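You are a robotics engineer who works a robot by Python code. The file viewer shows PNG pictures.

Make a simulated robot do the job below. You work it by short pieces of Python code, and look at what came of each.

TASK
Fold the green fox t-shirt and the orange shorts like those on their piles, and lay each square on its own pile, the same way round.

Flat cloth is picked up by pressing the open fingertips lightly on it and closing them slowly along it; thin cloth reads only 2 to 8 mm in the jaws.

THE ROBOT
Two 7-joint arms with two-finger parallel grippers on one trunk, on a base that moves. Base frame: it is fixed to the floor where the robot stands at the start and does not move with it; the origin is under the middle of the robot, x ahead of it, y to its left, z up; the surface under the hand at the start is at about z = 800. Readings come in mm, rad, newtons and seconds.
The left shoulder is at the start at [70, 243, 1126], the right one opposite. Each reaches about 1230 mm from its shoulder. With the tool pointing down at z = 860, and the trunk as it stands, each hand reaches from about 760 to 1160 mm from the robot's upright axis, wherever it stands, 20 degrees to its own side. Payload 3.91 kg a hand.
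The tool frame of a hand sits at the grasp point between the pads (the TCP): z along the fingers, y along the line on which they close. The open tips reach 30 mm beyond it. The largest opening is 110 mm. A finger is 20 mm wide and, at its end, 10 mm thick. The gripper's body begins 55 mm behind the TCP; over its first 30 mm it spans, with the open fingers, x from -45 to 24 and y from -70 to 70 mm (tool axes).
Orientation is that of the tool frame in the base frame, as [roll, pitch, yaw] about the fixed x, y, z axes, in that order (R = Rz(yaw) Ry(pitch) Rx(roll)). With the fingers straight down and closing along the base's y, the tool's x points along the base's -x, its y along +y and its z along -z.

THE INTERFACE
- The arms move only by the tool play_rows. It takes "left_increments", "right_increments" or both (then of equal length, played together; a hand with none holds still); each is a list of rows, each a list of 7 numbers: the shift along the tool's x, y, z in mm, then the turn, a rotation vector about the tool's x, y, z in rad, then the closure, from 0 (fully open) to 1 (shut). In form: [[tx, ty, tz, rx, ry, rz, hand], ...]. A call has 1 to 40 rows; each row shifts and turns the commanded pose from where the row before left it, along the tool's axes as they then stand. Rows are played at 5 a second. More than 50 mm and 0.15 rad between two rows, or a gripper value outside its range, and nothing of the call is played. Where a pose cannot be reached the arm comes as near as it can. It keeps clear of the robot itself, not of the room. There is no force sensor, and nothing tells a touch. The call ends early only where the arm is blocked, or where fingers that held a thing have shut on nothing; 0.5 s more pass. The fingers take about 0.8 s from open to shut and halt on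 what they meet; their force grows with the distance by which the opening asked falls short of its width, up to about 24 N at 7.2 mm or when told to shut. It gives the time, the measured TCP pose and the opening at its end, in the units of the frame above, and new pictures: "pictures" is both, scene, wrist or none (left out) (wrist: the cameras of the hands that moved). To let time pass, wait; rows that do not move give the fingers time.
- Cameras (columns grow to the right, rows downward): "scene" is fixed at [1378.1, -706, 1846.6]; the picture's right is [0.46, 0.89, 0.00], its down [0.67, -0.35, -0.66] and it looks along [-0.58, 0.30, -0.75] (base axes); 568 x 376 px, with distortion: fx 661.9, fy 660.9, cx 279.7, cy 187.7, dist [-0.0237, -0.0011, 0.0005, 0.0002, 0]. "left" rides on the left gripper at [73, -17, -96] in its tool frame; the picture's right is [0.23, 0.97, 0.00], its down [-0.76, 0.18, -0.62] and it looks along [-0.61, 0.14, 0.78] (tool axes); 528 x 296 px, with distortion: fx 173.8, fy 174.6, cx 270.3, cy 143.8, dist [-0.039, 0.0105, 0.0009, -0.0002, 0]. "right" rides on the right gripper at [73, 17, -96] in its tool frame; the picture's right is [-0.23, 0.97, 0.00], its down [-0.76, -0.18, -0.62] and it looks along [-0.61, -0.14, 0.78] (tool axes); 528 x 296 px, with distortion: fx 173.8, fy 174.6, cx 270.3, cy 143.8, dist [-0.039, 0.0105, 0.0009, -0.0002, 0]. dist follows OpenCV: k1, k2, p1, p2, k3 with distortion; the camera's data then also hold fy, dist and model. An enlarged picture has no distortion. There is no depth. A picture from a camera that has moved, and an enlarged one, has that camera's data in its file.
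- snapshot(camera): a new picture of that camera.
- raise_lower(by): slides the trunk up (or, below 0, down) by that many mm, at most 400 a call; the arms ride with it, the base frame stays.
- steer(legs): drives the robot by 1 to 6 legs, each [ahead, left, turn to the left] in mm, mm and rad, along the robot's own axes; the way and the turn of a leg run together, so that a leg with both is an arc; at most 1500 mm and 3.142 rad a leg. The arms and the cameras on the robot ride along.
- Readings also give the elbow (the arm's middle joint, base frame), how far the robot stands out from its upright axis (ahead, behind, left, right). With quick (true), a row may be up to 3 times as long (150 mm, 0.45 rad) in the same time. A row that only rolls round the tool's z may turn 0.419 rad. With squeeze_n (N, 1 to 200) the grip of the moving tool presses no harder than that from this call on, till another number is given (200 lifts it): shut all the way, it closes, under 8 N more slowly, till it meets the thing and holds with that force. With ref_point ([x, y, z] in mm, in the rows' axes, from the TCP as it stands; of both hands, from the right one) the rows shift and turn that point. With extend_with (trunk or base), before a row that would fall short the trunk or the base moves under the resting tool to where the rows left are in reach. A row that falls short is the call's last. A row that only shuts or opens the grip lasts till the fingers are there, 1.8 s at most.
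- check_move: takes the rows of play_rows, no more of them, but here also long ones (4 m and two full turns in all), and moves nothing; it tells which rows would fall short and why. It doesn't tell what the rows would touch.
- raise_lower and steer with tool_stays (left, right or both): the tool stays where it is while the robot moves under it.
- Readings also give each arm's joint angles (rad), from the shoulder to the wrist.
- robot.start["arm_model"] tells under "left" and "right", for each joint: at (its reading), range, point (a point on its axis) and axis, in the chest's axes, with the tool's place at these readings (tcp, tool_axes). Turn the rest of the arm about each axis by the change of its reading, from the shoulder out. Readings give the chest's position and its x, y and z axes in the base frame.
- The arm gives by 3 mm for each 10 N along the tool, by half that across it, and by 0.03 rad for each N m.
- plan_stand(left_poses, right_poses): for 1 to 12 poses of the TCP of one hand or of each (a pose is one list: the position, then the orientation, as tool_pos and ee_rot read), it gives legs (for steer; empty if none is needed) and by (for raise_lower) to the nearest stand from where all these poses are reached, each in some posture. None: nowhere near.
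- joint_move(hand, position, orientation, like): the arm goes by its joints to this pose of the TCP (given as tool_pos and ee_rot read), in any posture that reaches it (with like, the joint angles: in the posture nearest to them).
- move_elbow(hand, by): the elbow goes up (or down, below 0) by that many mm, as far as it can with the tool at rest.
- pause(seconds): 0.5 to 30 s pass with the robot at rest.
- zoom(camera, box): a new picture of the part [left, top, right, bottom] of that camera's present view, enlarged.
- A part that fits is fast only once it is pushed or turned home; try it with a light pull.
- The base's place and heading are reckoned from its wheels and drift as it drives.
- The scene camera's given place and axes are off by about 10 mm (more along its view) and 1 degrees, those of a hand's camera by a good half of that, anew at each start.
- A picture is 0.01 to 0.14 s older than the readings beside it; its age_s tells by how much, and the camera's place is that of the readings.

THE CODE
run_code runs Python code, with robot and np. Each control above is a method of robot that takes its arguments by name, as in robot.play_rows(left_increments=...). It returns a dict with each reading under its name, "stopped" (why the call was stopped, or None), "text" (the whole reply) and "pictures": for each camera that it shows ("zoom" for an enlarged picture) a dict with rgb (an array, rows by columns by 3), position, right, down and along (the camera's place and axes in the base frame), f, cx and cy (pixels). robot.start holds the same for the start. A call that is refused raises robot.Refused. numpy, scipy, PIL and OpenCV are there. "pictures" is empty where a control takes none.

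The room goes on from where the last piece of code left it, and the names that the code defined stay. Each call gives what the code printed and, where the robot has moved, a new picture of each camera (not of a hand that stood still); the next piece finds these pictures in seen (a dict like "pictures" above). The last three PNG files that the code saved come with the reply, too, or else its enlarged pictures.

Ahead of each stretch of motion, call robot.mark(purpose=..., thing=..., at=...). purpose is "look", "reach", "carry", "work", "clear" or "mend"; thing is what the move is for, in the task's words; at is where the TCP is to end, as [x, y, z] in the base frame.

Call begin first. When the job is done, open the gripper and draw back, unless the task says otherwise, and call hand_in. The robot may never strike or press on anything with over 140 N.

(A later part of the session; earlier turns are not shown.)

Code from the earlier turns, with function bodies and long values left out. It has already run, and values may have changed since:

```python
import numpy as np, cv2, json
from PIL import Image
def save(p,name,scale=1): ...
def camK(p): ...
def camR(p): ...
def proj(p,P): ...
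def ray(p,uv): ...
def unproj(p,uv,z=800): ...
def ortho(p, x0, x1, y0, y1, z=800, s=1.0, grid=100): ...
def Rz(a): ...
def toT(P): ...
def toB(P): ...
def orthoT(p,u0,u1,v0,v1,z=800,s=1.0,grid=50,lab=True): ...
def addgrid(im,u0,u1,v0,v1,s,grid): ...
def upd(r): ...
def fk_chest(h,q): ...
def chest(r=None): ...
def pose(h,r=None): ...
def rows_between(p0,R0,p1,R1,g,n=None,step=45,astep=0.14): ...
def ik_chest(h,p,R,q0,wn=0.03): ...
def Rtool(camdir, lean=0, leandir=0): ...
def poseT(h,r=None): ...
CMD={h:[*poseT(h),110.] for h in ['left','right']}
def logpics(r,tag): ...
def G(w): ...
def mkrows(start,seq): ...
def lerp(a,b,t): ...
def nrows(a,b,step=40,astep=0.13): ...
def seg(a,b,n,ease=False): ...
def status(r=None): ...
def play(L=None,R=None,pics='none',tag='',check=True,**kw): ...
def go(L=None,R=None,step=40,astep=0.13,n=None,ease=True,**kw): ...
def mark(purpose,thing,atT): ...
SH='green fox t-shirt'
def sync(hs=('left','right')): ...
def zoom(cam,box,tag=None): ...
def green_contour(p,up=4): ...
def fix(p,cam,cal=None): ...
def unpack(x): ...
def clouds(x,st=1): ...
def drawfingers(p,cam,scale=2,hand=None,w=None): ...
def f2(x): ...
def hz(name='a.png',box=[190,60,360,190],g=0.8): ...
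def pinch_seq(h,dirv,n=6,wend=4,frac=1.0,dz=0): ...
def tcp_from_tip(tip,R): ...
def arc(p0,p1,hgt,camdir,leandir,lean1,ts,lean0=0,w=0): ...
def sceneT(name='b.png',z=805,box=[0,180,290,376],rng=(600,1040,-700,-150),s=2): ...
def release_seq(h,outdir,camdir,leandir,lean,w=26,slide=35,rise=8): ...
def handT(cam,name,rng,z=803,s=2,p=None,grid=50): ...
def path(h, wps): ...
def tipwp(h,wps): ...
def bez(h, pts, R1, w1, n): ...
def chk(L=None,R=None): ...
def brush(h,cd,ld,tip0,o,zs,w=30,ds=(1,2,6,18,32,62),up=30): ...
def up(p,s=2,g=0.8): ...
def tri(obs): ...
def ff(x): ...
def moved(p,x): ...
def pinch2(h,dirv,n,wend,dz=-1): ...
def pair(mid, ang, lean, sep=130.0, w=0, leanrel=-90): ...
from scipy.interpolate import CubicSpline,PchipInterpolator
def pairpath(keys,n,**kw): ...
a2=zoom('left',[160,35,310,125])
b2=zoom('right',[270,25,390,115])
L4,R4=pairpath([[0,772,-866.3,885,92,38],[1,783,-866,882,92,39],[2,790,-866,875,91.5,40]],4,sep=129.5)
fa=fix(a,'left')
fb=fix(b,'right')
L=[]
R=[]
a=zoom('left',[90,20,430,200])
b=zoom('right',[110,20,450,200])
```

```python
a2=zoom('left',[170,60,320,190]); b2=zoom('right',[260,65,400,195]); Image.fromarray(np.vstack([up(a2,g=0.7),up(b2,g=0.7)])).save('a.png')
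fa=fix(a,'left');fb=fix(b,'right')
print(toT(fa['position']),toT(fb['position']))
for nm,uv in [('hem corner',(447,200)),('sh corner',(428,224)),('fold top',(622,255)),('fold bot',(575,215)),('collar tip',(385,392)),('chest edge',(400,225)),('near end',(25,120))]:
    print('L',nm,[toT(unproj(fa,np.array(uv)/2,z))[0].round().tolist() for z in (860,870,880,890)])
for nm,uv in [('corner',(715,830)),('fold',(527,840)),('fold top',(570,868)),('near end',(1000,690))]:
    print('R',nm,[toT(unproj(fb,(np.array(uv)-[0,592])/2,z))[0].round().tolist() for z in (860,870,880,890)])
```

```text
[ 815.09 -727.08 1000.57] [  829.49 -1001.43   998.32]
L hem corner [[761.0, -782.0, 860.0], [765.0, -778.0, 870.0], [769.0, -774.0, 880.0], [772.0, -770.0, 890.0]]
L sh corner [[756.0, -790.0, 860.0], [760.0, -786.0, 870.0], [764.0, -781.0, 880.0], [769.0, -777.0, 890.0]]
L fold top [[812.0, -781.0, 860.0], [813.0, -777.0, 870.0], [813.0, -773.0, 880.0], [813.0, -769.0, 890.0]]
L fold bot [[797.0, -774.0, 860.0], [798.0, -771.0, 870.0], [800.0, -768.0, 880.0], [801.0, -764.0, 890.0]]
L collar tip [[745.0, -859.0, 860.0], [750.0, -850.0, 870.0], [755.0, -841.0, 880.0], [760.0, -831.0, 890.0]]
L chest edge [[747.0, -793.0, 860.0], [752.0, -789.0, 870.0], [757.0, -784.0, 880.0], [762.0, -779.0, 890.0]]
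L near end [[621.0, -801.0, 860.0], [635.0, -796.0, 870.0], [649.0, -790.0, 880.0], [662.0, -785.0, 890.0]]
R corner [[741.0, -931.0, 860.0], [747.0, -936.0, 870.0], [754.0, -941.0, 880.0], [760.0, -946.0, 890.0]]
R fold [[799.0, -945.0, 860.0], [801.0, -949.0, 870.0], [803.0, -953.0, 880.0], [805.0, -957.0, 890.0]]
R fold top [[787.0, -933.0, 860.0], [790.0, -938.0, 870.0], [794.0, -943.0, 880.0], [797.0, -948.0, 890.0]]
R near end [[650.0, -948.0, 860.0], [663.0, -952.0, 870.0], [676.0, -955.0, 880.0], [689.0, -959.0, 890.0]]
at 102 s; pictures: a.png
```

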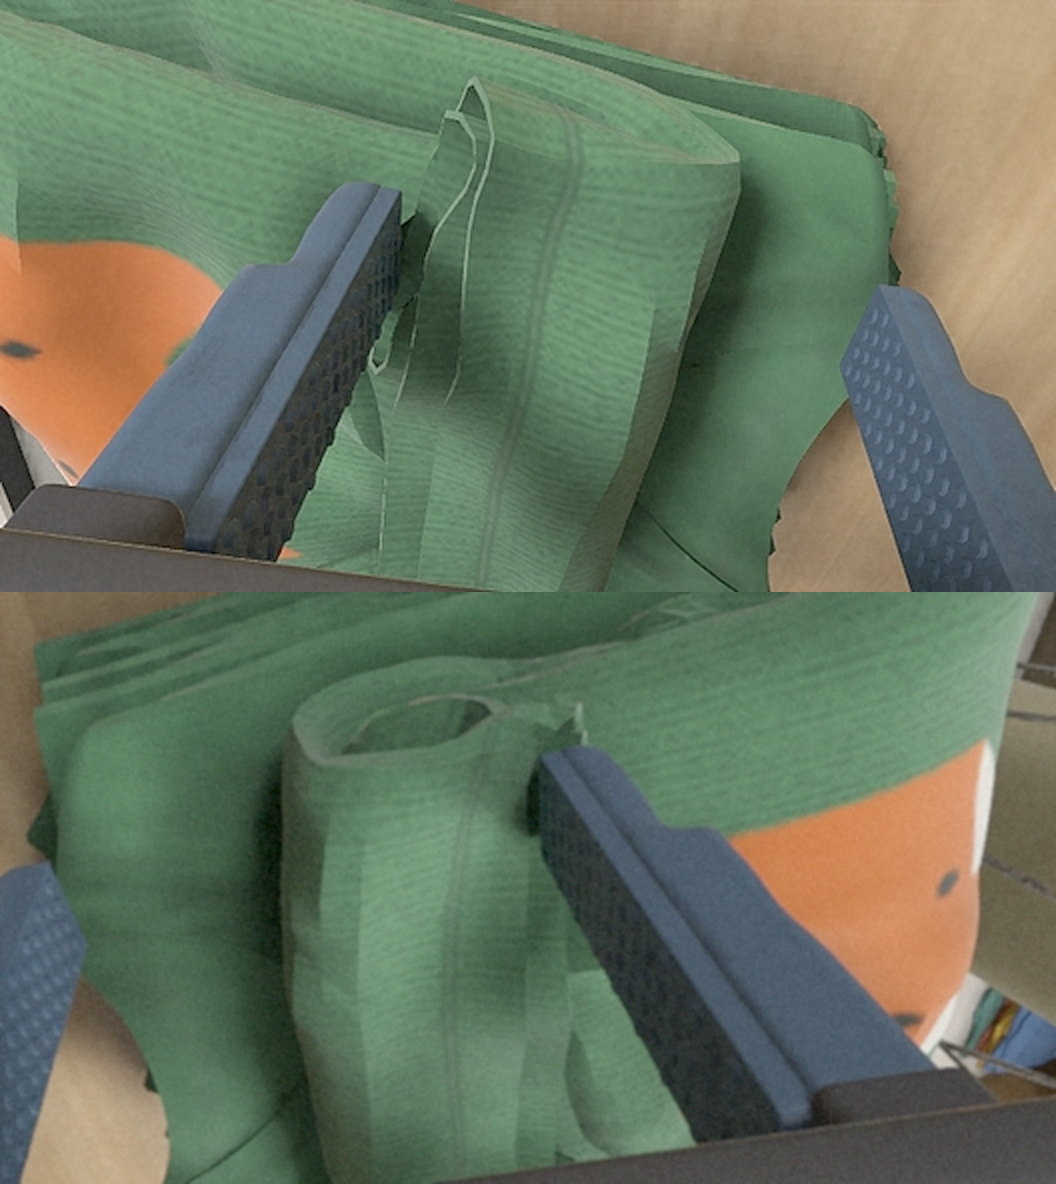

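```python
def trail(u,z,lean,w,v=-866,sep=126,ang=91.5):
    # pose of the pair from the inner tip edge of the near (trailing) finger
    c=np.array([u+w/2*np.cos(np.radians(lean)),v,z-w/2*np.sin(np.radians(lean))])
    return pair(c,ang,lean,sep,w)
def trailpath(keys,n):
    K=np.array(keys,float); f=PchipInterpolator(K[:,0],K[:,1:]); o=[trail(*f(s)) for s in np.linspace(K[0,0],K[-1,0],n+1)[1:]]
    return [a for a,b in o],[b for a,b in o]
mark('work',SH,[835,-802,915])
L,R=trailpath([[0,763,892,14,84],[2,746,896,2,84],[4,733,882,-8,84],[5,735,871,-10,84],[8,762,871,-10,84],[11,788,878,-10,84]],11)
r=play(L,R,pics='both'); status()
a=zoom('left',[90,20,430,200]); b=zoom('right',[110,20,450,200]); Image.fromarray(np.vstack([up(a),up(b)])).save('a.png')
```

```text
left at [ 822.4 -802.   914.2] cmd [ 822.5 -803.2  914.8] rot err [-0.12  0.22 -0.1 ] w 84.0 q [ 1.99 -0.2  -2.03  1.52  1.86 -1.09  0.03]
right at [ 828.3 -928.7  913. ] cmd [ 825.8 -929.1  914.8] rot err [ 0.29 -0.11  0.27] w 84.4 q [ 2.03  1.33 -2.13  2.05  1.5  -1.28 -0.88]
t 104.6 stopped None
at 105 s; pictures: scene, right, left, a.png
```

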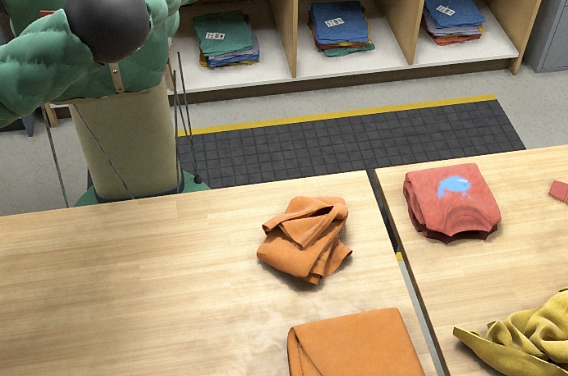

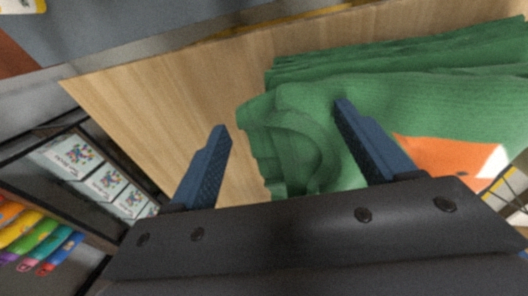

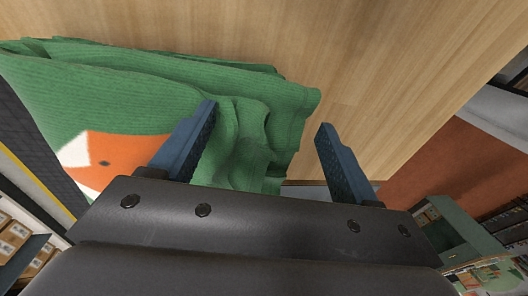

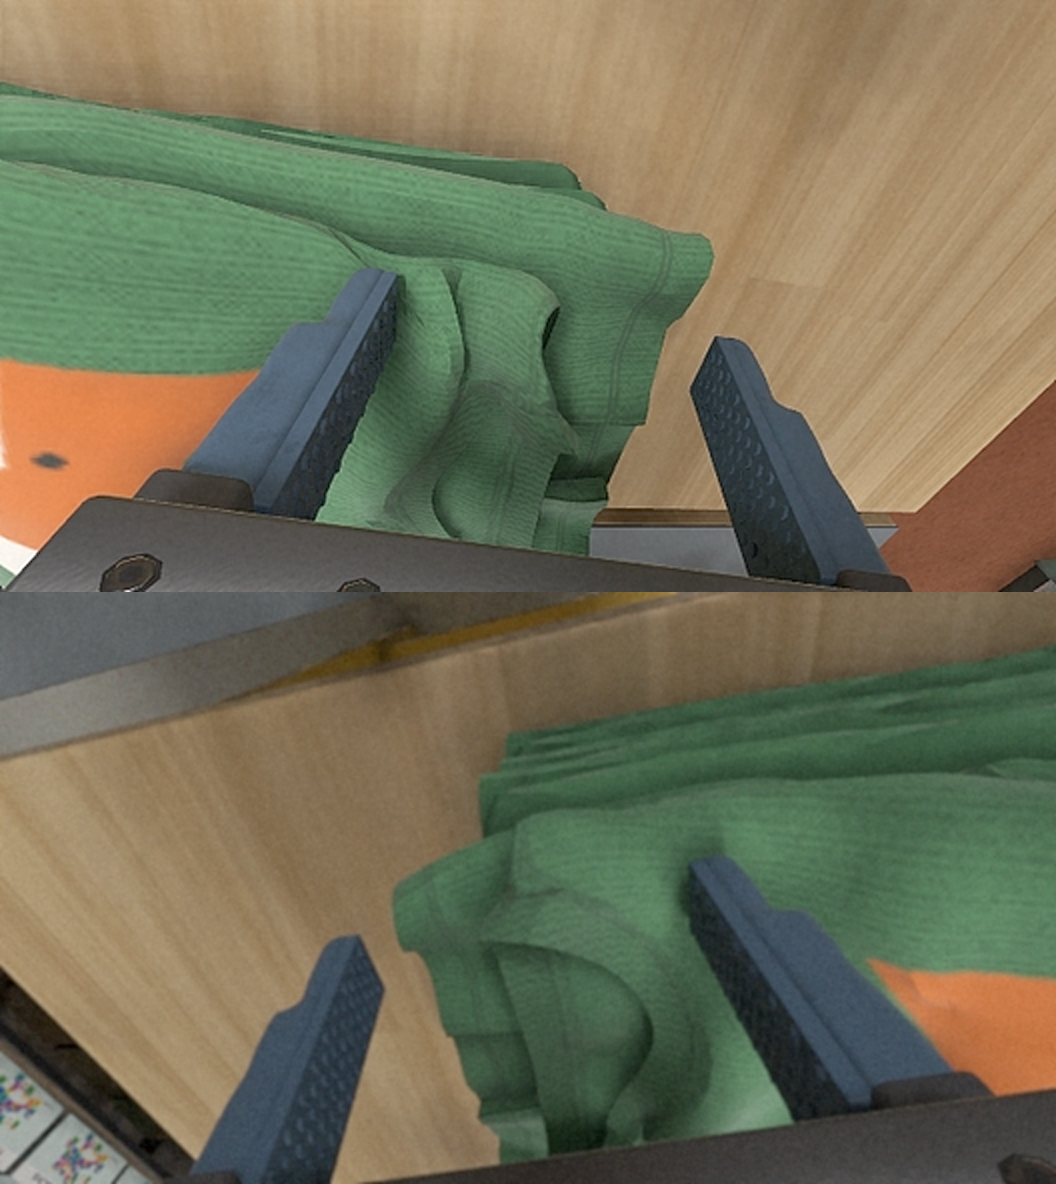

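```python
fa=fix(a,'left');fb=fix(b,'right')
a3=zoom('left',[0,10,340,200]); b3=zoom('right',[190,0,528,200]); Image.fromarray(np.vstack([up(a3),up(b3)])).save('a.png')
ims=[orthoT(fix(r['pictures'][c],c),580,920,-1020,-740,z=862,s=2.4,grid=20) for c in ('left','right')]
Image.fromarray(np.hstack(ims)).save('b.png')
for nm,uv in [('hem corner',(712,250)),('sh corner',(556,305)),('collar tip',(581,452))]:
    print('L',nm,[toT(unproj(fa,np.array(uv)/2,z))[0].round().tolist() for z in (850,860,870,880)])
for nm,uv in [('hem corner',(395,895)),('sh corner',(518,825)),('collar tip',(482,940))]:
    print('R',nm,[toT(unproj(fb,(np.array(uv)-[0,592])/2,z))[0].round().tolist() for z in (850,860,870,880)])
```

```text
L hem corner [[883.0, -784.0, 850.0], [876.0, -780.0, 860.0], [870.0, -776.0, 870.0], [864.0, -773.0, 880.0]]
L sh corner [[836.0, -811.0, 850.0], [833.0, -806.0, 860.0], [830.0, -800.0, 870.0], [827.0, -795.0, 880.0]]
L collar tip [[864.0, -879.0, 850.0], [859.0, -869.0, 860.0], [854.0, -859.0, 870.0], [849.0, -849.0, 880.0]]
R hem corner [[884.0, -925.0, 850.0], [879.0, -930.0, 860.0], [873.0, -936.0, 870.0], [868.0, -941.0, 880.0]]
R sh corner [[837.0, -944.0, 850.0], [835.0, -948.0, 860.0], [833.0, -952.0, 870.0], [831.0, -956.0, 880.0]]
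R collar tip [[858.0, -904.0, 850.0], [854.0, -911.0, 860.0], [851.0, -917.0, 870.0], [847.0, -924.0, 880.0]]
at 105 s; pictures: a.png, b.png
```

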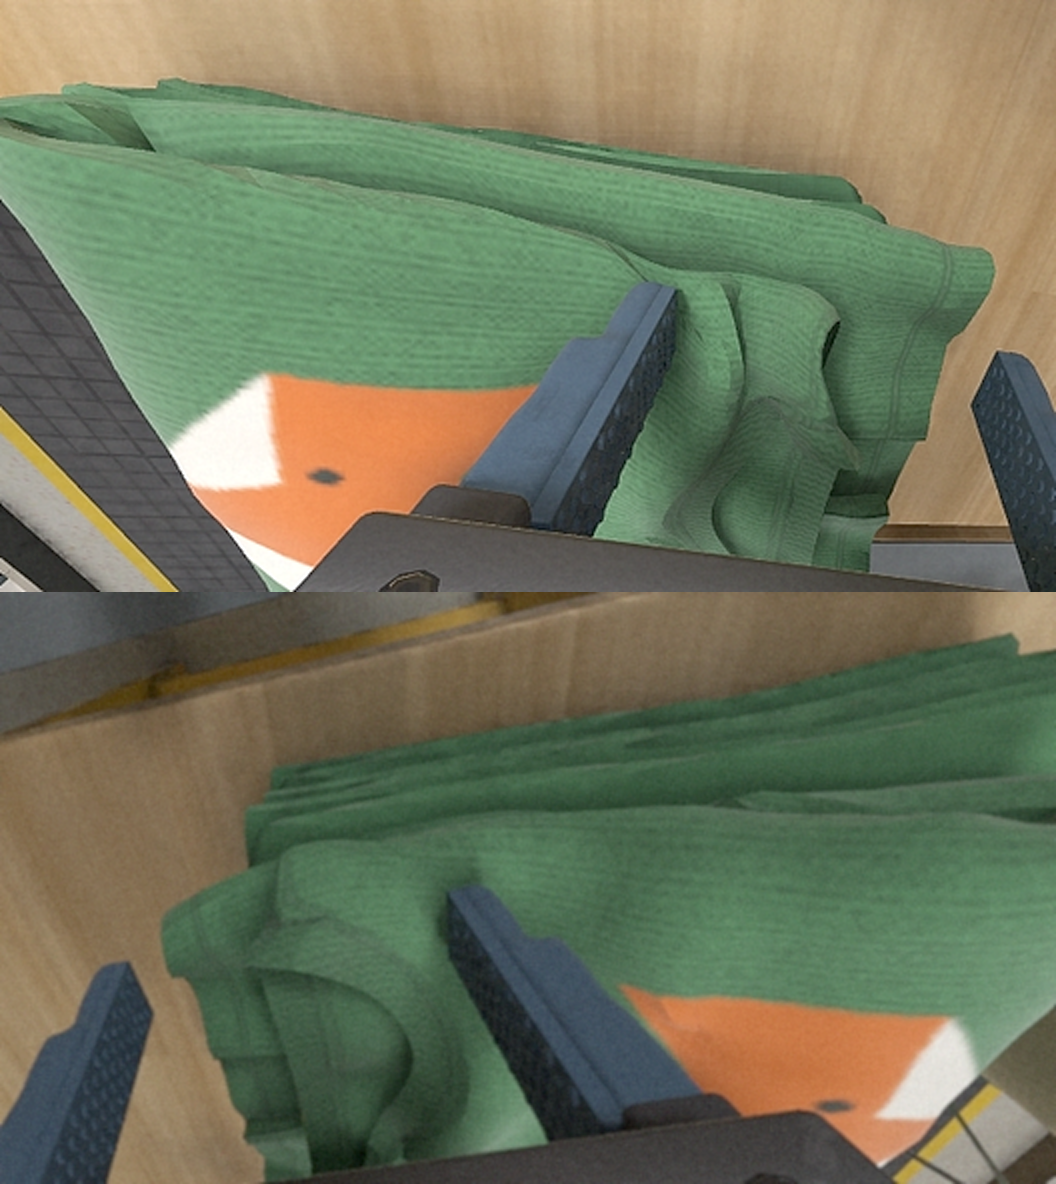

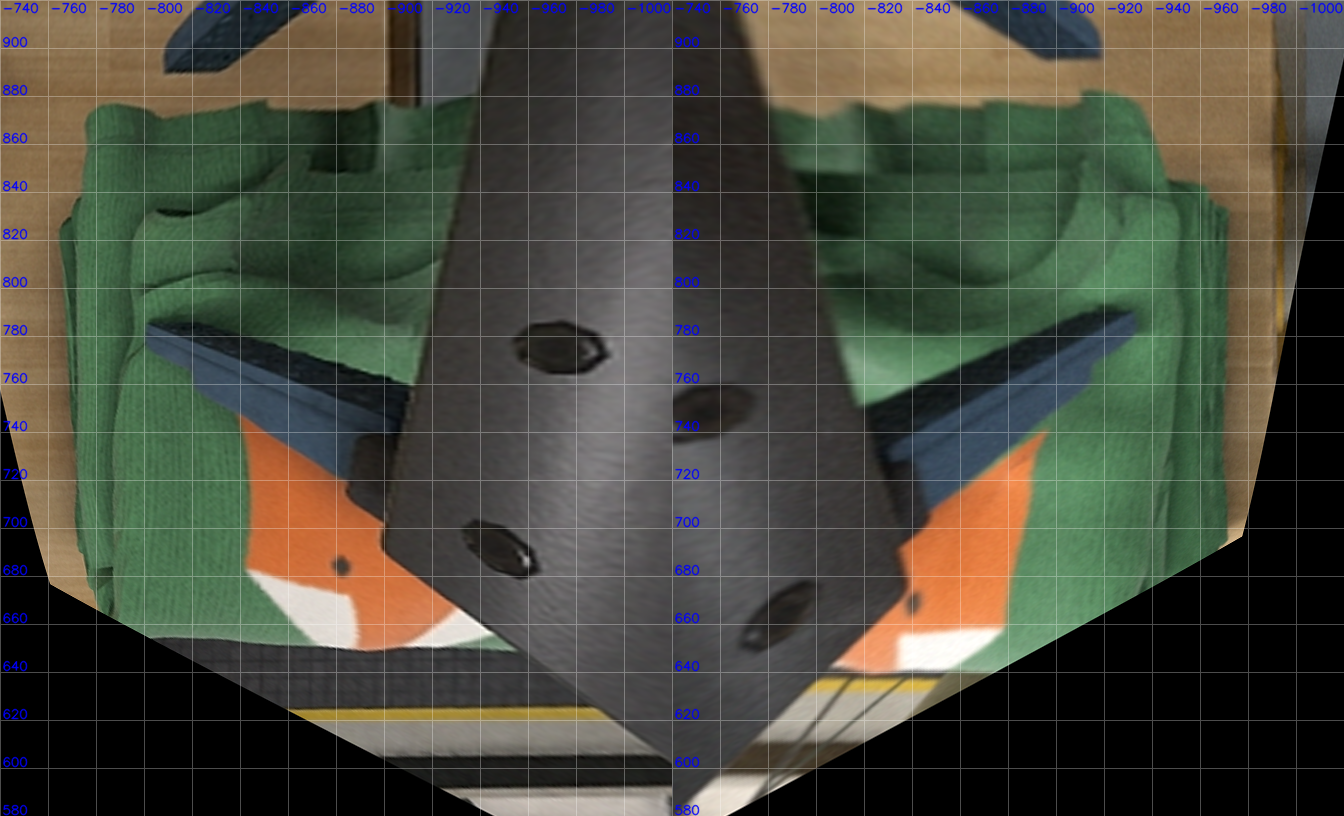

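```python
def trail2(u,z,lean,w,v,sep=121,ang=91.5): return trail(u,z,lean,w,v,sep,ang)
def trailpath2(keys,n,**kw):
    K=np.array(keys,float); f=PchipInterpolator(K[:,0],K[:,1:]); o=[trail2(*f(s),**kw) for s in np.linspace(K[0,0],K[-1,0],n+1)[1:]]
    return [a for a,b in o],[b for a,b in o]
mark('mend',SH,[884,-808,888])
L,R=trailpath2([[0,788,878,-10,84,-866],[2,808,880,-6,84,-871],[4,820,868,-3,84,-872],[5,821,862,-3,84,-872]],5)
r=play(L,R); status()
L,R=trailpath2([[0,821,862,-3,84,-872],[1,821,855.5,-3,84,-872]],2)
r=play(L,R,pics='both'); status()
a=zoom('left',[90,20,430,200]); b=zoom('right',[110,20,450,200]); Image.fromarray(np.vstack([up(a),up(b)])).save('a.png')
```

```text
left at [ 859.7 -810.5  893.4] cmd [ 859.8 -811.6  894.2] rot err [ 0.12 -0.07 -0.22] w 84.0 q [ 1.88 -0.2  -2.01  1.36  1.94 -1.16 -0.13]
right at [ 865.2 -931.7  892.9] cmd [ 863.  -932.5  894.2] rot err [ 0.29 -0.29  0.27] w 84.4 q [ 2.    1.22 -2.16  1.92  1.61 -1.3  -0.94]
t 106.4 stopped None
left at [ 859.5 -809.9  886.8] cmd [ 859.8 -811.6  887.7] rot err [ 0.12 -0.07 -0.22] w 84.0 q [ 1.88 -0.21 -2.02  1.36  1.94 -1.15 -0.13]
right at [ 865.7 -931.3  886.4] cmd [ 863.  -932.5  887.7] rot err [ 0.29 -0.29  0.27] w 84.4 q [ 2.    1.22 -2.16  1.92  1.6  -1.29 -0.94]
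t 107.6 stopped None
at 109 s; pictures: scene, right, left, a.png
```

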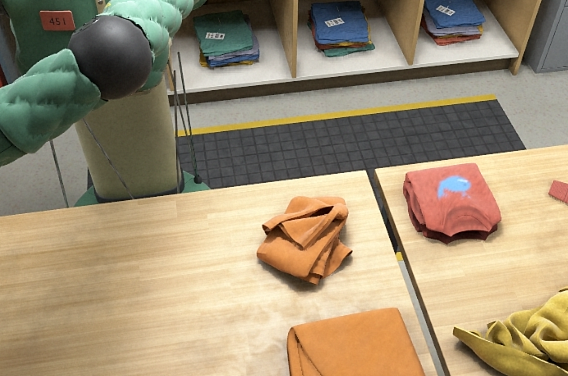

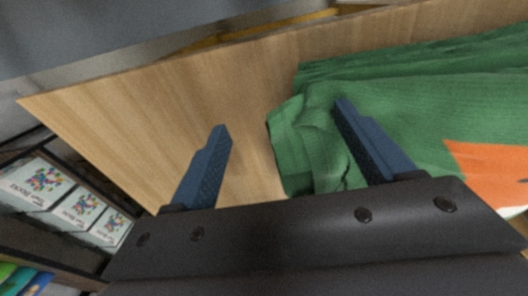

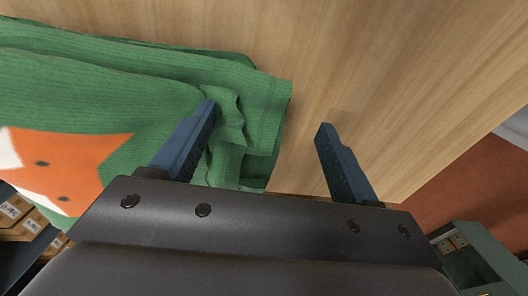

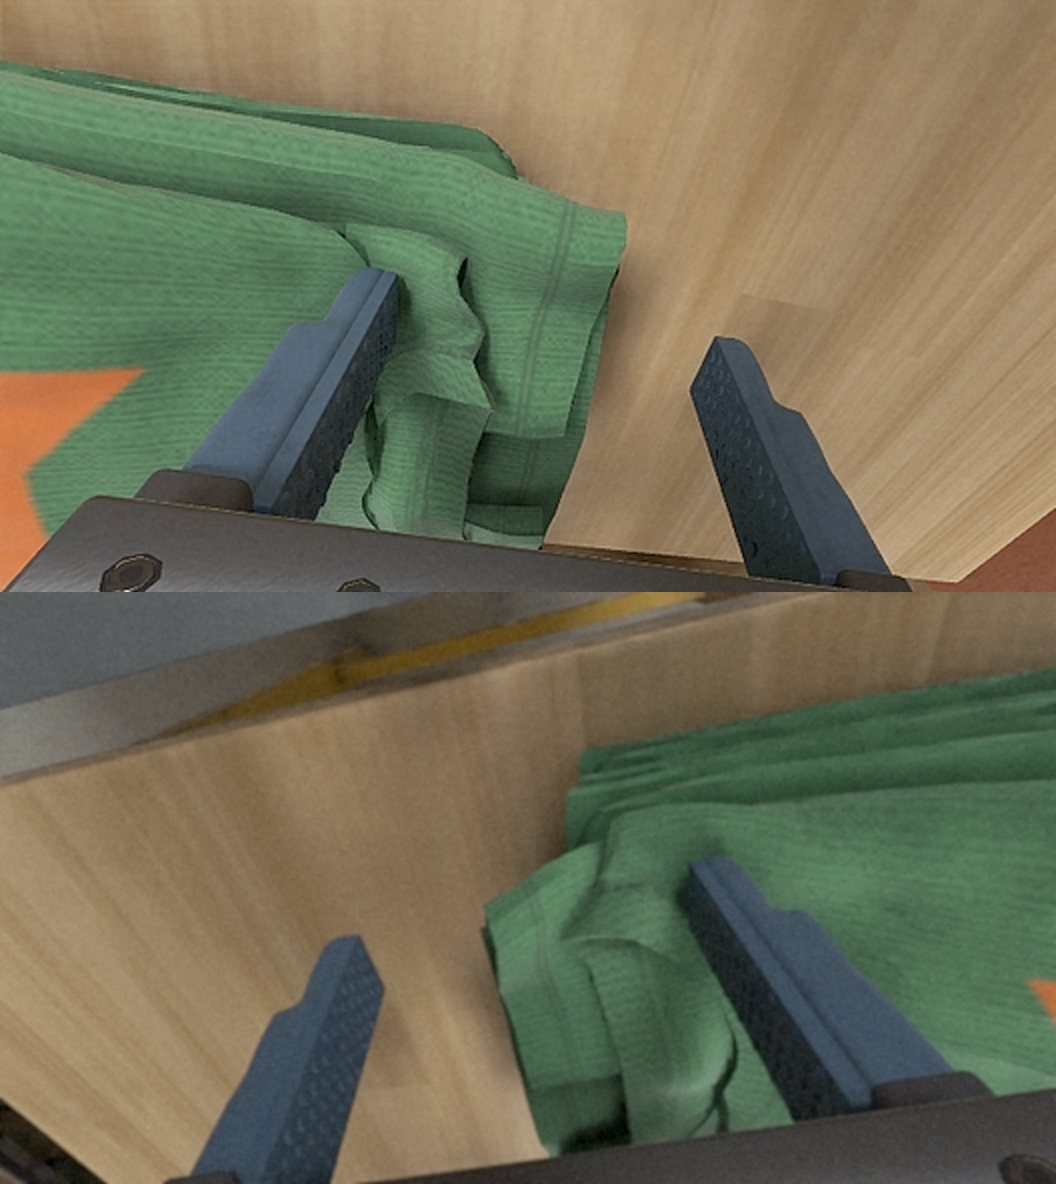

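```python
r0=r
L,R=trailpath2([[0,821,855.5,-3,84,-872],[1,821,852,-3,84,-872],[4,831,852,-3,84,-870]],4)
r=play(L,R,pics='both'); status()
ims=[np.hstack([orthoT(fix(q['pictures'][c],c),700,910,-1000,-750,z=853,s=2.4,grid=20) for c in ('left','right')]) for q in (r0,r)]
Image.fromarray(np.vstack(ims)).save('b.png')
```

```text
left at [ 869.2 -808.2  883.7] cmd [ 869.8 -809.6  884.2] rot err [ 0.   -0.01 -0.22] w 84.0 q [ 1.87 -0.2  -2.02  1.34  1.94 -1.15 -0.14]
right at [ 875.8 -929.7  882.3] cmd [ 873.  -930.5  884.2] rot err [ 0.29 -0.18  0.27] w 84.4 q [ 1.98  1.2  -2.16  1.89  1.61 -1.28 -0.94]
t 110.5 stopped None
at 111 s; pictures: scene, right, left, b.png
```

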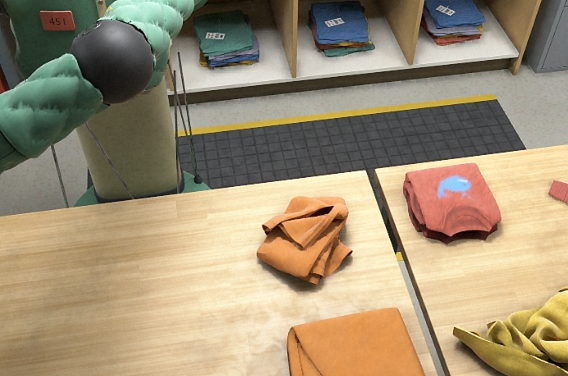

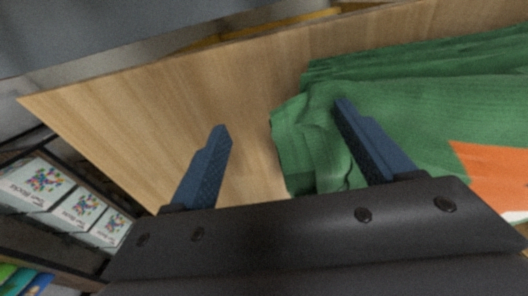

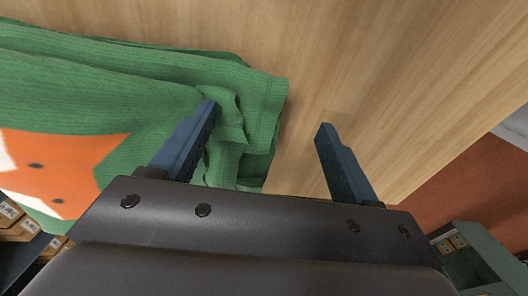

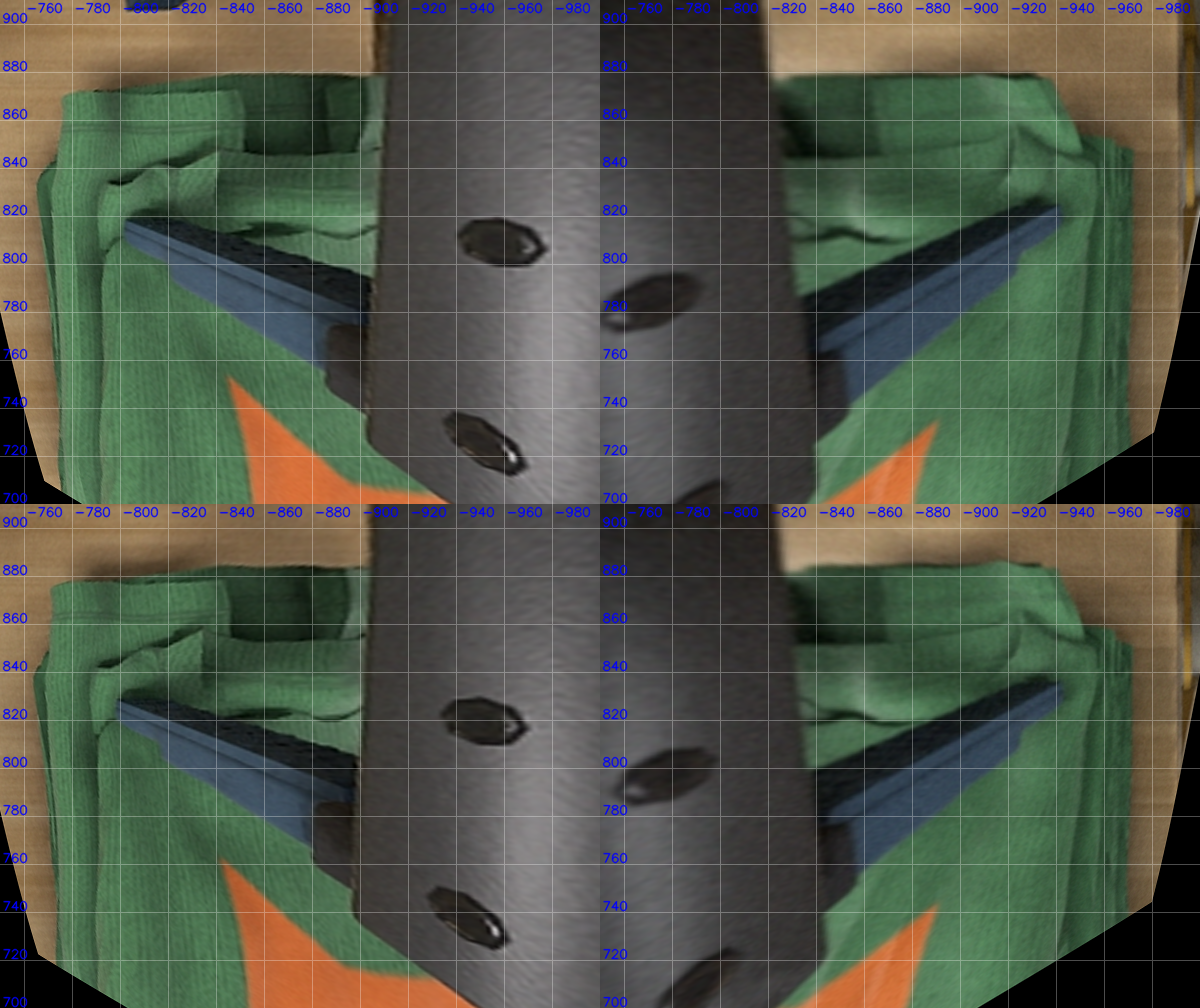

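```python
r0=r
L,R=trailpath2([[0,831,852,-3,84,-870],[1,831,856.5,-3,84,-870],[4,842,856,-3,84,-868]],4)
r=play(L,R,pics='both'); status()
ims=[np.hstack([orthoT(fix(q['pictures'][c],c),700,910,-1000,-750,z=853,s=2.4,grid=20) for c in ('left','right')]) for q in (r0,r)]
Image.fromarray(np.vstack(ims)).save('b.png')
a=zoom('left',[130,50,330,200]); b=zoom('right',[230,50,430,200]); Image.fromarray(np.vstack([up(a),up(b)])).save('a.png')
```

```text
left at [ 880.6 -806.5  887.6] cmd [ 880.8 -807.6  888.2] rot err [ 0.   -0.13 -0.22] w 84.0 q [ 1.86 -0.2  -2.02  1.32  1.94 -1.17 -0.16]
right at [ 887.1 -927.7  887.1] cmd [ 884.  -928.5  888.2] rot err [ 0.29 -0.29  0.27] w 84.4 q [ 1.97  1.18 -2.14  1.87  1.62 -1.28 -0.95]
t 112.5 stopped None
at 113 s; pictures: scene, right, left, b.png, a.png
```

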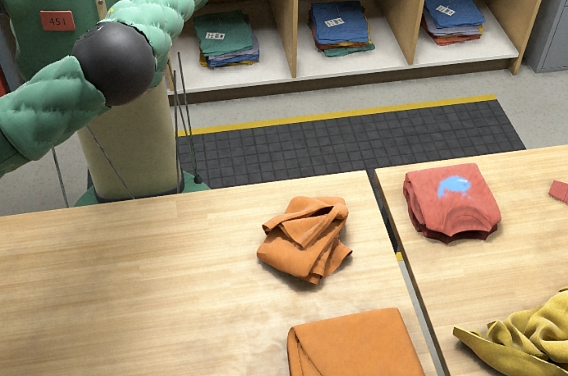

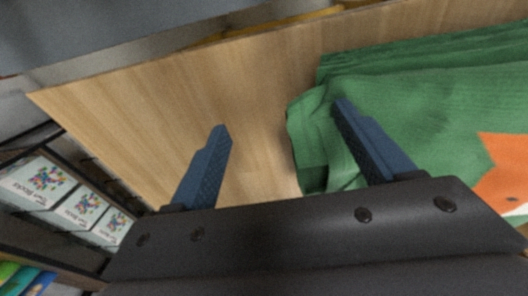

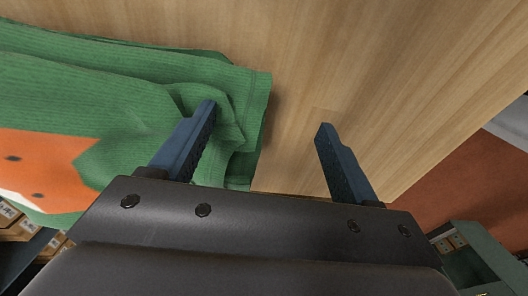

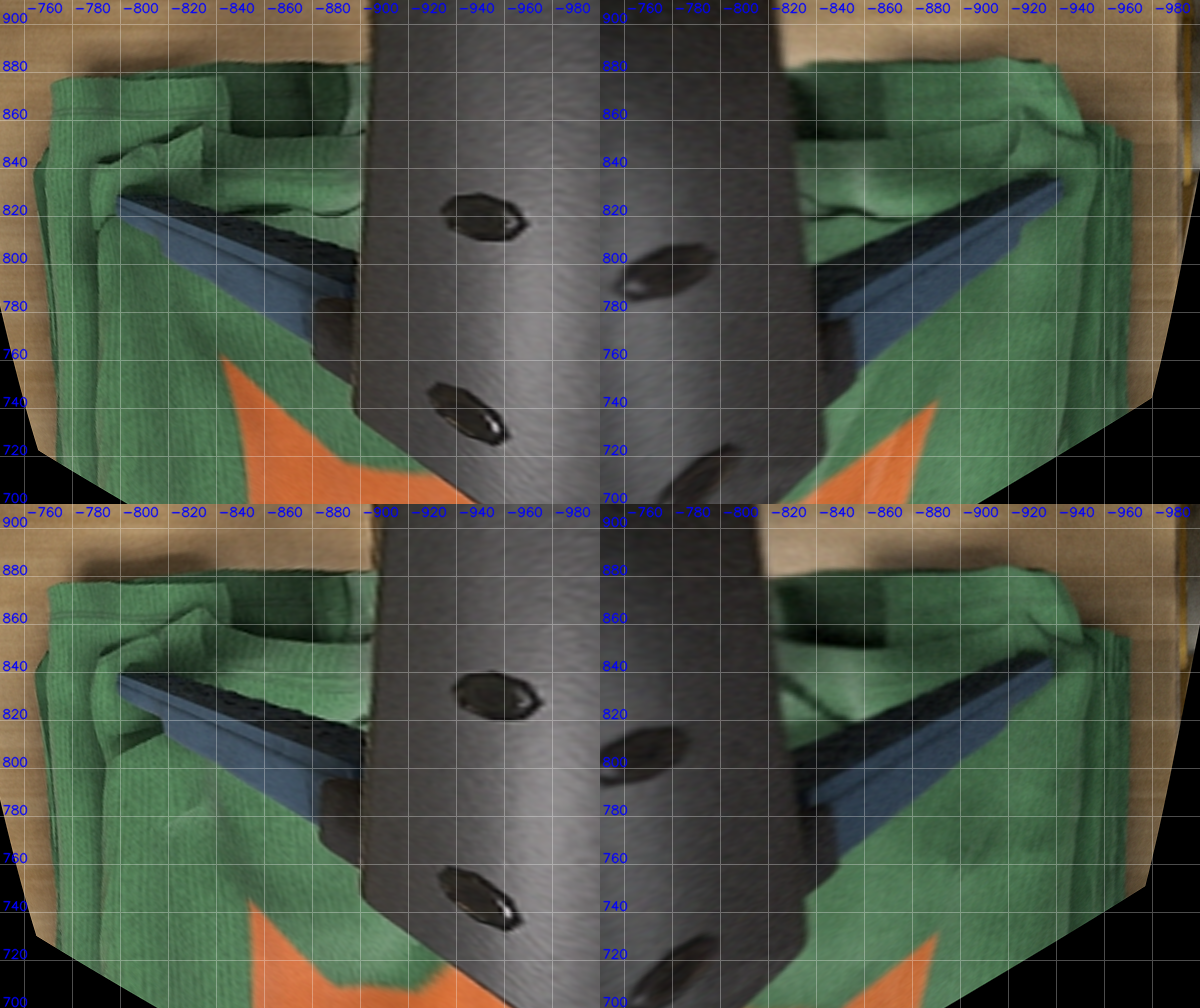

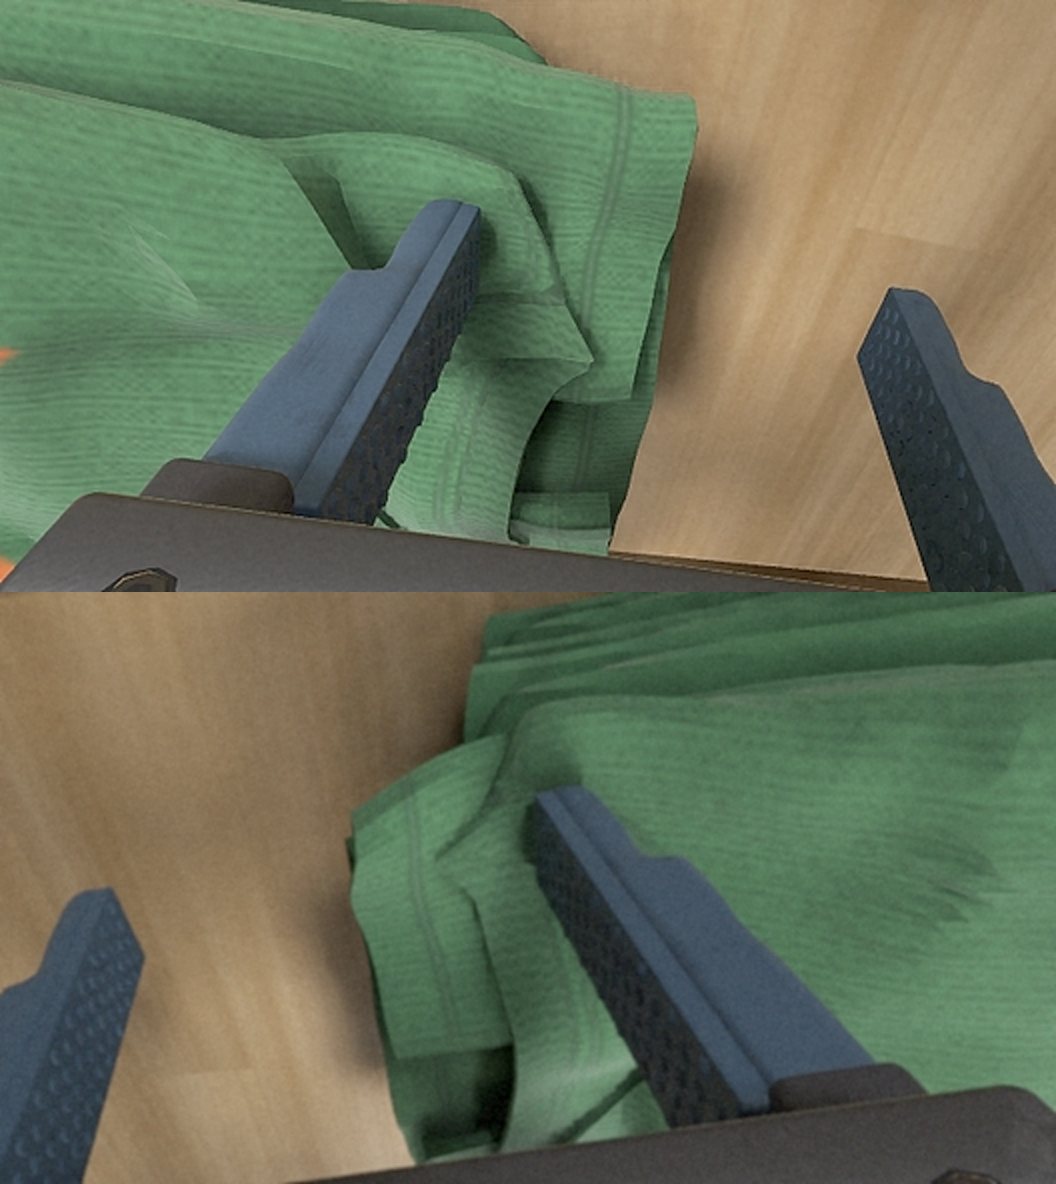

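```python
mark('mend',SH,[720,-805,965])
L,R=pairpath([[0,884,-868,858.2,91.5,-3],[1,882,-868,880,91.5,-2],[2,830,-868,925,91.5,0],[3,745,-870,945,91.5,0]],7,sep=126,w=84)
r=play(L,R,pics='both'); status()
a=zoom('left',[90,0,450,200]); b=zoom('right',[90,0,450,200]); Image.fromarray(np.vstack([up(a),up(b)])).save('a.png')
ims=[orthoT(fix(r['pictures'][c],c),580,920,-1020,-740,z=865,s=2.4,grid=20) for c in ('left','right')]
Image.fromarray(np.hstack(ims)).save('b.png')
```

```text
left at [ 741.1 -806.9  975.2] cmd [ 743.4 -807.   975. ] rot err [ 0.17 -0.09 -0.22] w 83.7 q [ 2.02 -0.16 -1.91  1.6   2.03 -1.18  0.04]
right at [ 746.8 -933.9  974. ] cmd [ 746.6 -933.   975. ] rot err [ 0.41 -0.37  0.27] w 84.4 q [ 2.17  1.42 -2.12  2.15  1.66 -1.55 -0.89]
t 115.1 stopped None
at 115 s; pictures: scene, right, left, a.png, b.png
```

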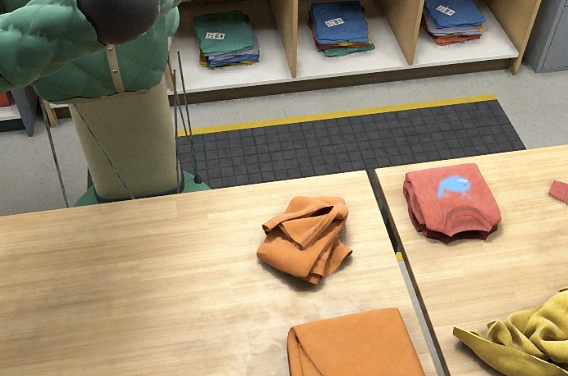

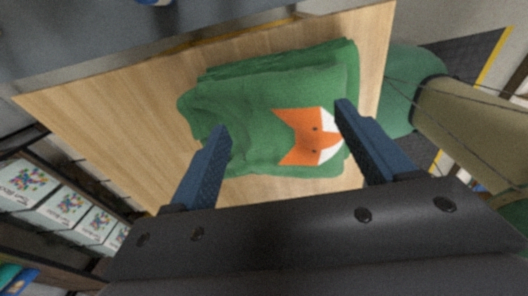

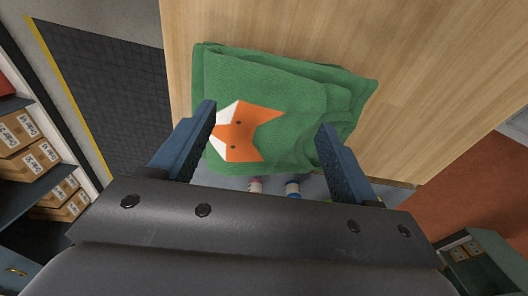

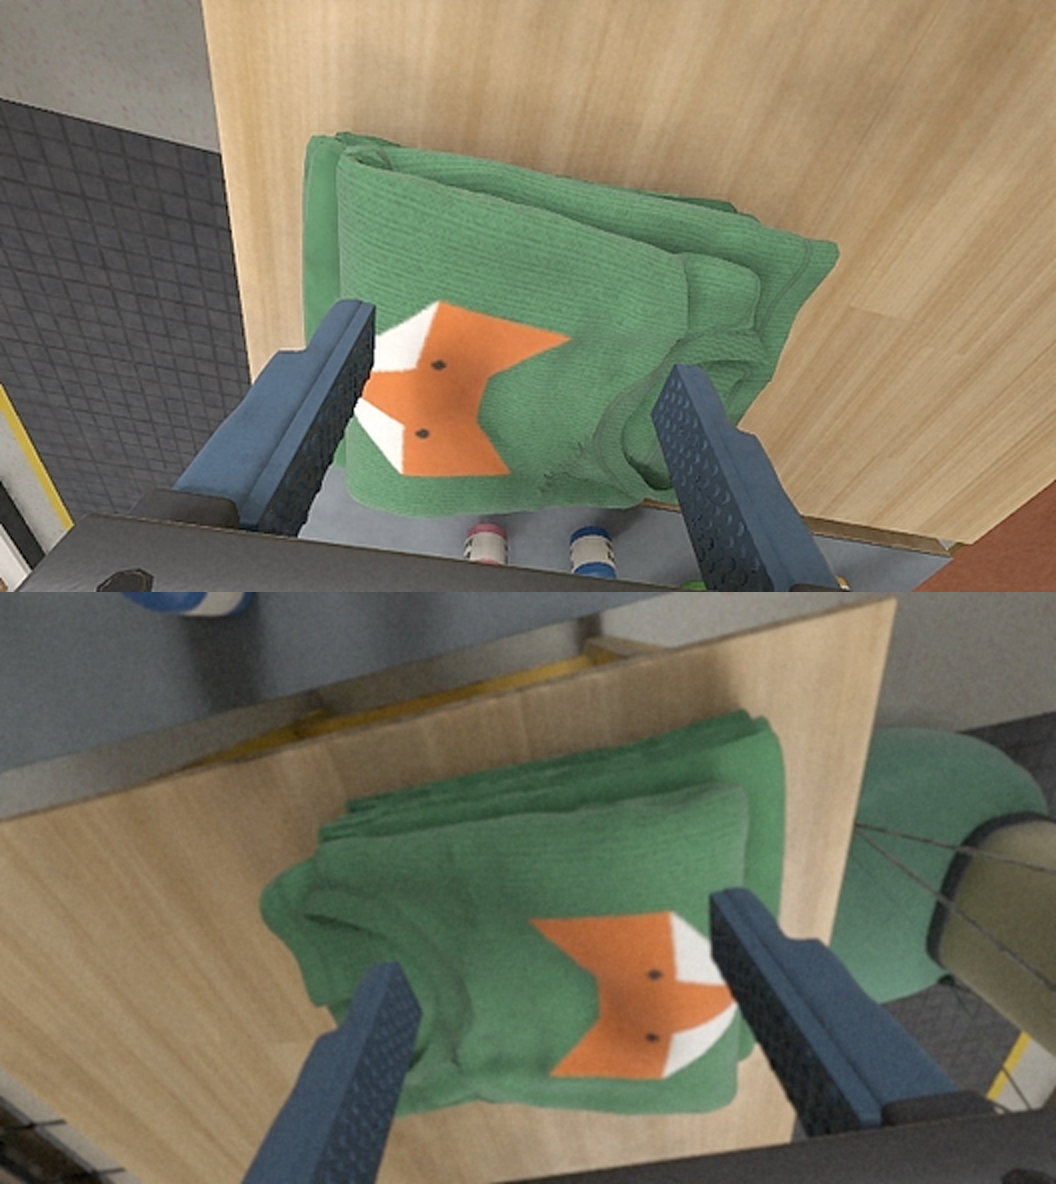

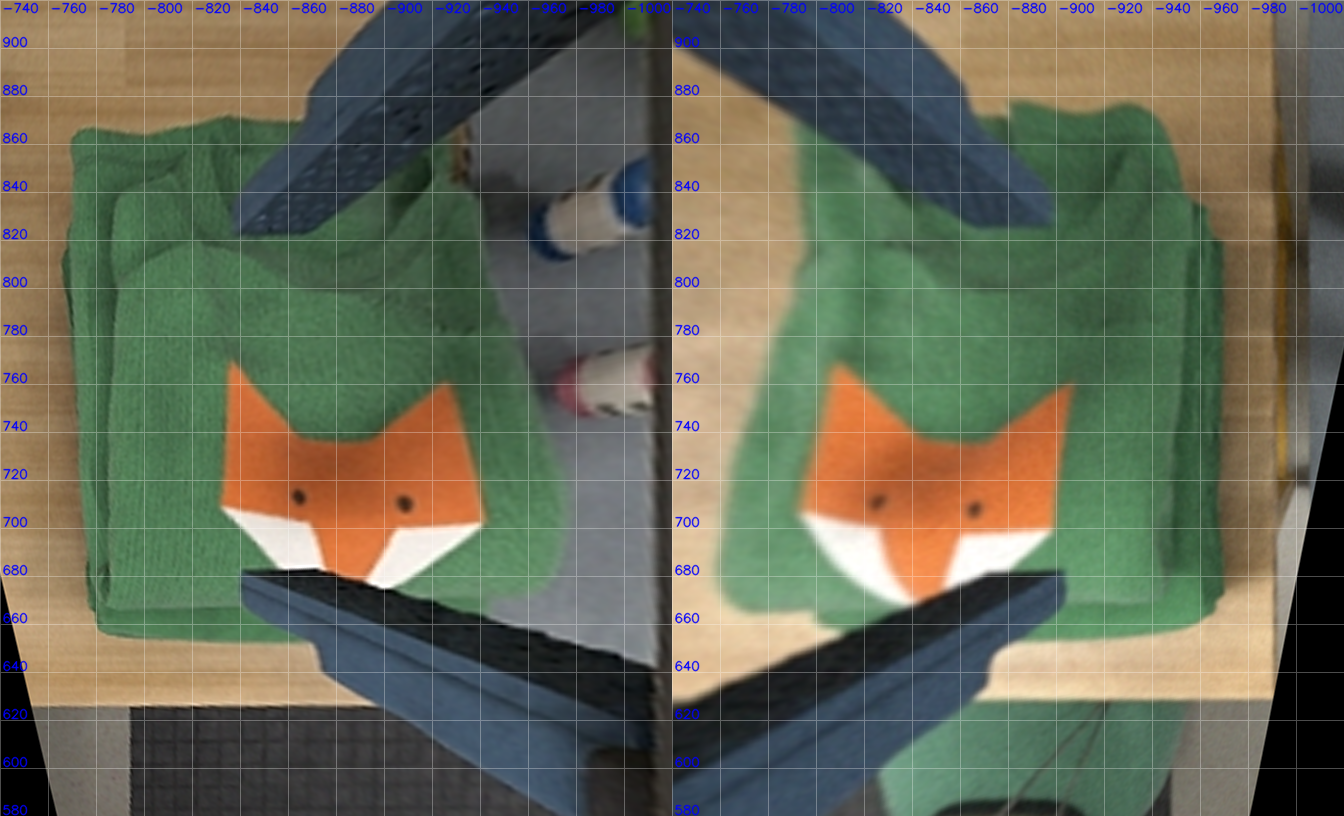

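```python
fa=fix(a,'left');fb=fix(b,'right')
for nm,p1,p2 in [('earL',(573,339),(550,1077)),('earR',(511,473),(530,920)),('eyeL',(438,365),(652,1037)),('eyeR',(422,433),(654,974)),('cheekL',(440,301),(663,1078)),('cheekR',(403,474),(670,912)),('brow',(484,378),(597,1035))]:
    print(nm,tri([(fa,np.array(p1)/2),(fb,(np.array(p2)-[0,592])/2)]))
for nm,uv in [('fold corner',(341,155)),('fold side',(340,270)),('pile corner',(311,138)),('hem corner',(836,245)),('sh corner',(757,272))]:
    print('L',nm,[toT(unproj(fa,np.array(uv)/2,z))[0].round().tolist() for z in (845,855,865,875,885)])
for nm,uv in [('fold corner',(742,788)),('fold side',(744,870)),('pile corner',(768,720)),('hem corner',(262,900)),('sh corner',(322,845))]:
    print('R',nm,[toT(unproj(fb,(np.array(uv)-[0,592])/2,z))[0].round().tolist() for z in (845,855,865,875,885)])
```

```text
earL (array([ 766.3 , -826.3 ,  884.98]), [0.6, 0.6])
earR (array([ 759.18, -913.04,  879.06]), [0.8, 0.8])
eyeL (array([ 714.21, -848.51,  890.2 ]), [0.4, 0.4])
eyeR (array([ 711.91, -885.18,  892.1 ]), [0.4, 0.4])
cheekL (array([ 710.75, -820.08,  890.28]), [1.0, 1.0])
cheekR (array([ 705.3 , -912.89,  892.81]), [0.9, 0.9])
brow (array([ 736.62, -852.28,  887.2 ]), [2.0, 2.0])
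L fold corner [[663.0, -790.0, 845.0], [665.0, -787.0, 855.0], [668.0, -785.0, 865.0], [671.0, -782.0, 875.0], [674.0, -780.0, 885.0]]
L fold side [[662.0, -838.0, 845.0], [665.0, -833.0, 855.0], [668.0, -828.0, 865.0], [671.0, -824.0, 875.0], [674.0, -819.0, 885.0]]
L pile corner [[651.0, -786.0, 845.0], [654.0, -784.0, 855.0], [658.0, -782.0, 865.0], [661.0, -779.0, 875.0], [664.0, -777.0, 885.0]]
L hem corner [[877.0, -774.0, 845.0], [870.0, -772.0, 855.0], [863.0, -770.0, 865.0], [856.0, -768.0, 875.0], [849.0, -767.0, 885.0]]
L sh corner [[849.0, -793.0, 845.0], [843.0, -791.0, 855.0], [838.0, -788.0, 865.0], [832.0, -785.0, 875.0], [826.0, -783.0, 885.0]]
R fold corner [[664.0, -937.0, 845.0], [668.0, -940.0, 855.0], [671.0, -944.0, 865.0], [675.0, -947.0, 875.0], [678.0, -950.0, 885.0]]
R fold side [[661.0, -901.0, 845.0], [665.0, -906.0, 855.0], [668.0, -911.0, 865.0], [672.0, -916.0, 875.0], [675.0, -920.0, 885.0]]
R pile corner [[656.0, -960.0, 845.0], [660.0, -962.0, 855.0], [664.0, -964.0, 865.0], [668.0, -967.0, 875.0], [671.0, -969.0, 885.0]]
R hem corner [[886.0, -932.0, 845.0], [879.0, -935.0, 855.0], [872.0, -939.0, 865.0], [865.0, -942.0, 875.0], [859.0, -946.0, 885.0]]
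R sh corner [[845.0, -950.0, 845.0], [840.0, -953.0, 855.0], [835.0, -956.0, 865.0], [831.0, -958.0, 875.0], [826.0, -961.0, 885.0]]
at 115 s; pictures: none, as the robot has not moved
```

```python
CMD['left'][0]=CMD['left'][0]+[-2,0,0]
mark('work',SH,[728,-805,892])
L,R=trailpath2([[0,703,945,0,84,-870],[3,690,900,-5,84,-866],[5,689,875,-6,84,-866],[8,689,856,-6,84,-866]],8,sep=123)
r=play(L,R,pics='both'); status()
a=zoom('left',[140,20,480,200]); b=zoom('right',[60,20,400,200]); Image.fromarray(np.vstack([up(a),up(b)])).save('a.png')
```

```text
left at [ 728.1 -803.   889.1] cmd [ 726.  -804.6  890.2] rot err [-0.    0.18 -0.1 ] w 83.7 q [ 2.   -0.22 -2.02  1.66  1.88 -1.04  0.17]
right at [ 730.5 -928.2  889.4] cmd [ 729.2 -927.6  890.2] rot err [ 0.23 -0.1   0.27] w 84.4 q [ 2.05  1.48 -2.16  2.22  1.46 -1.37 -0.84]
t 117.7 stopped None
at 119 s; pictures: scene, right, left, a.png
```

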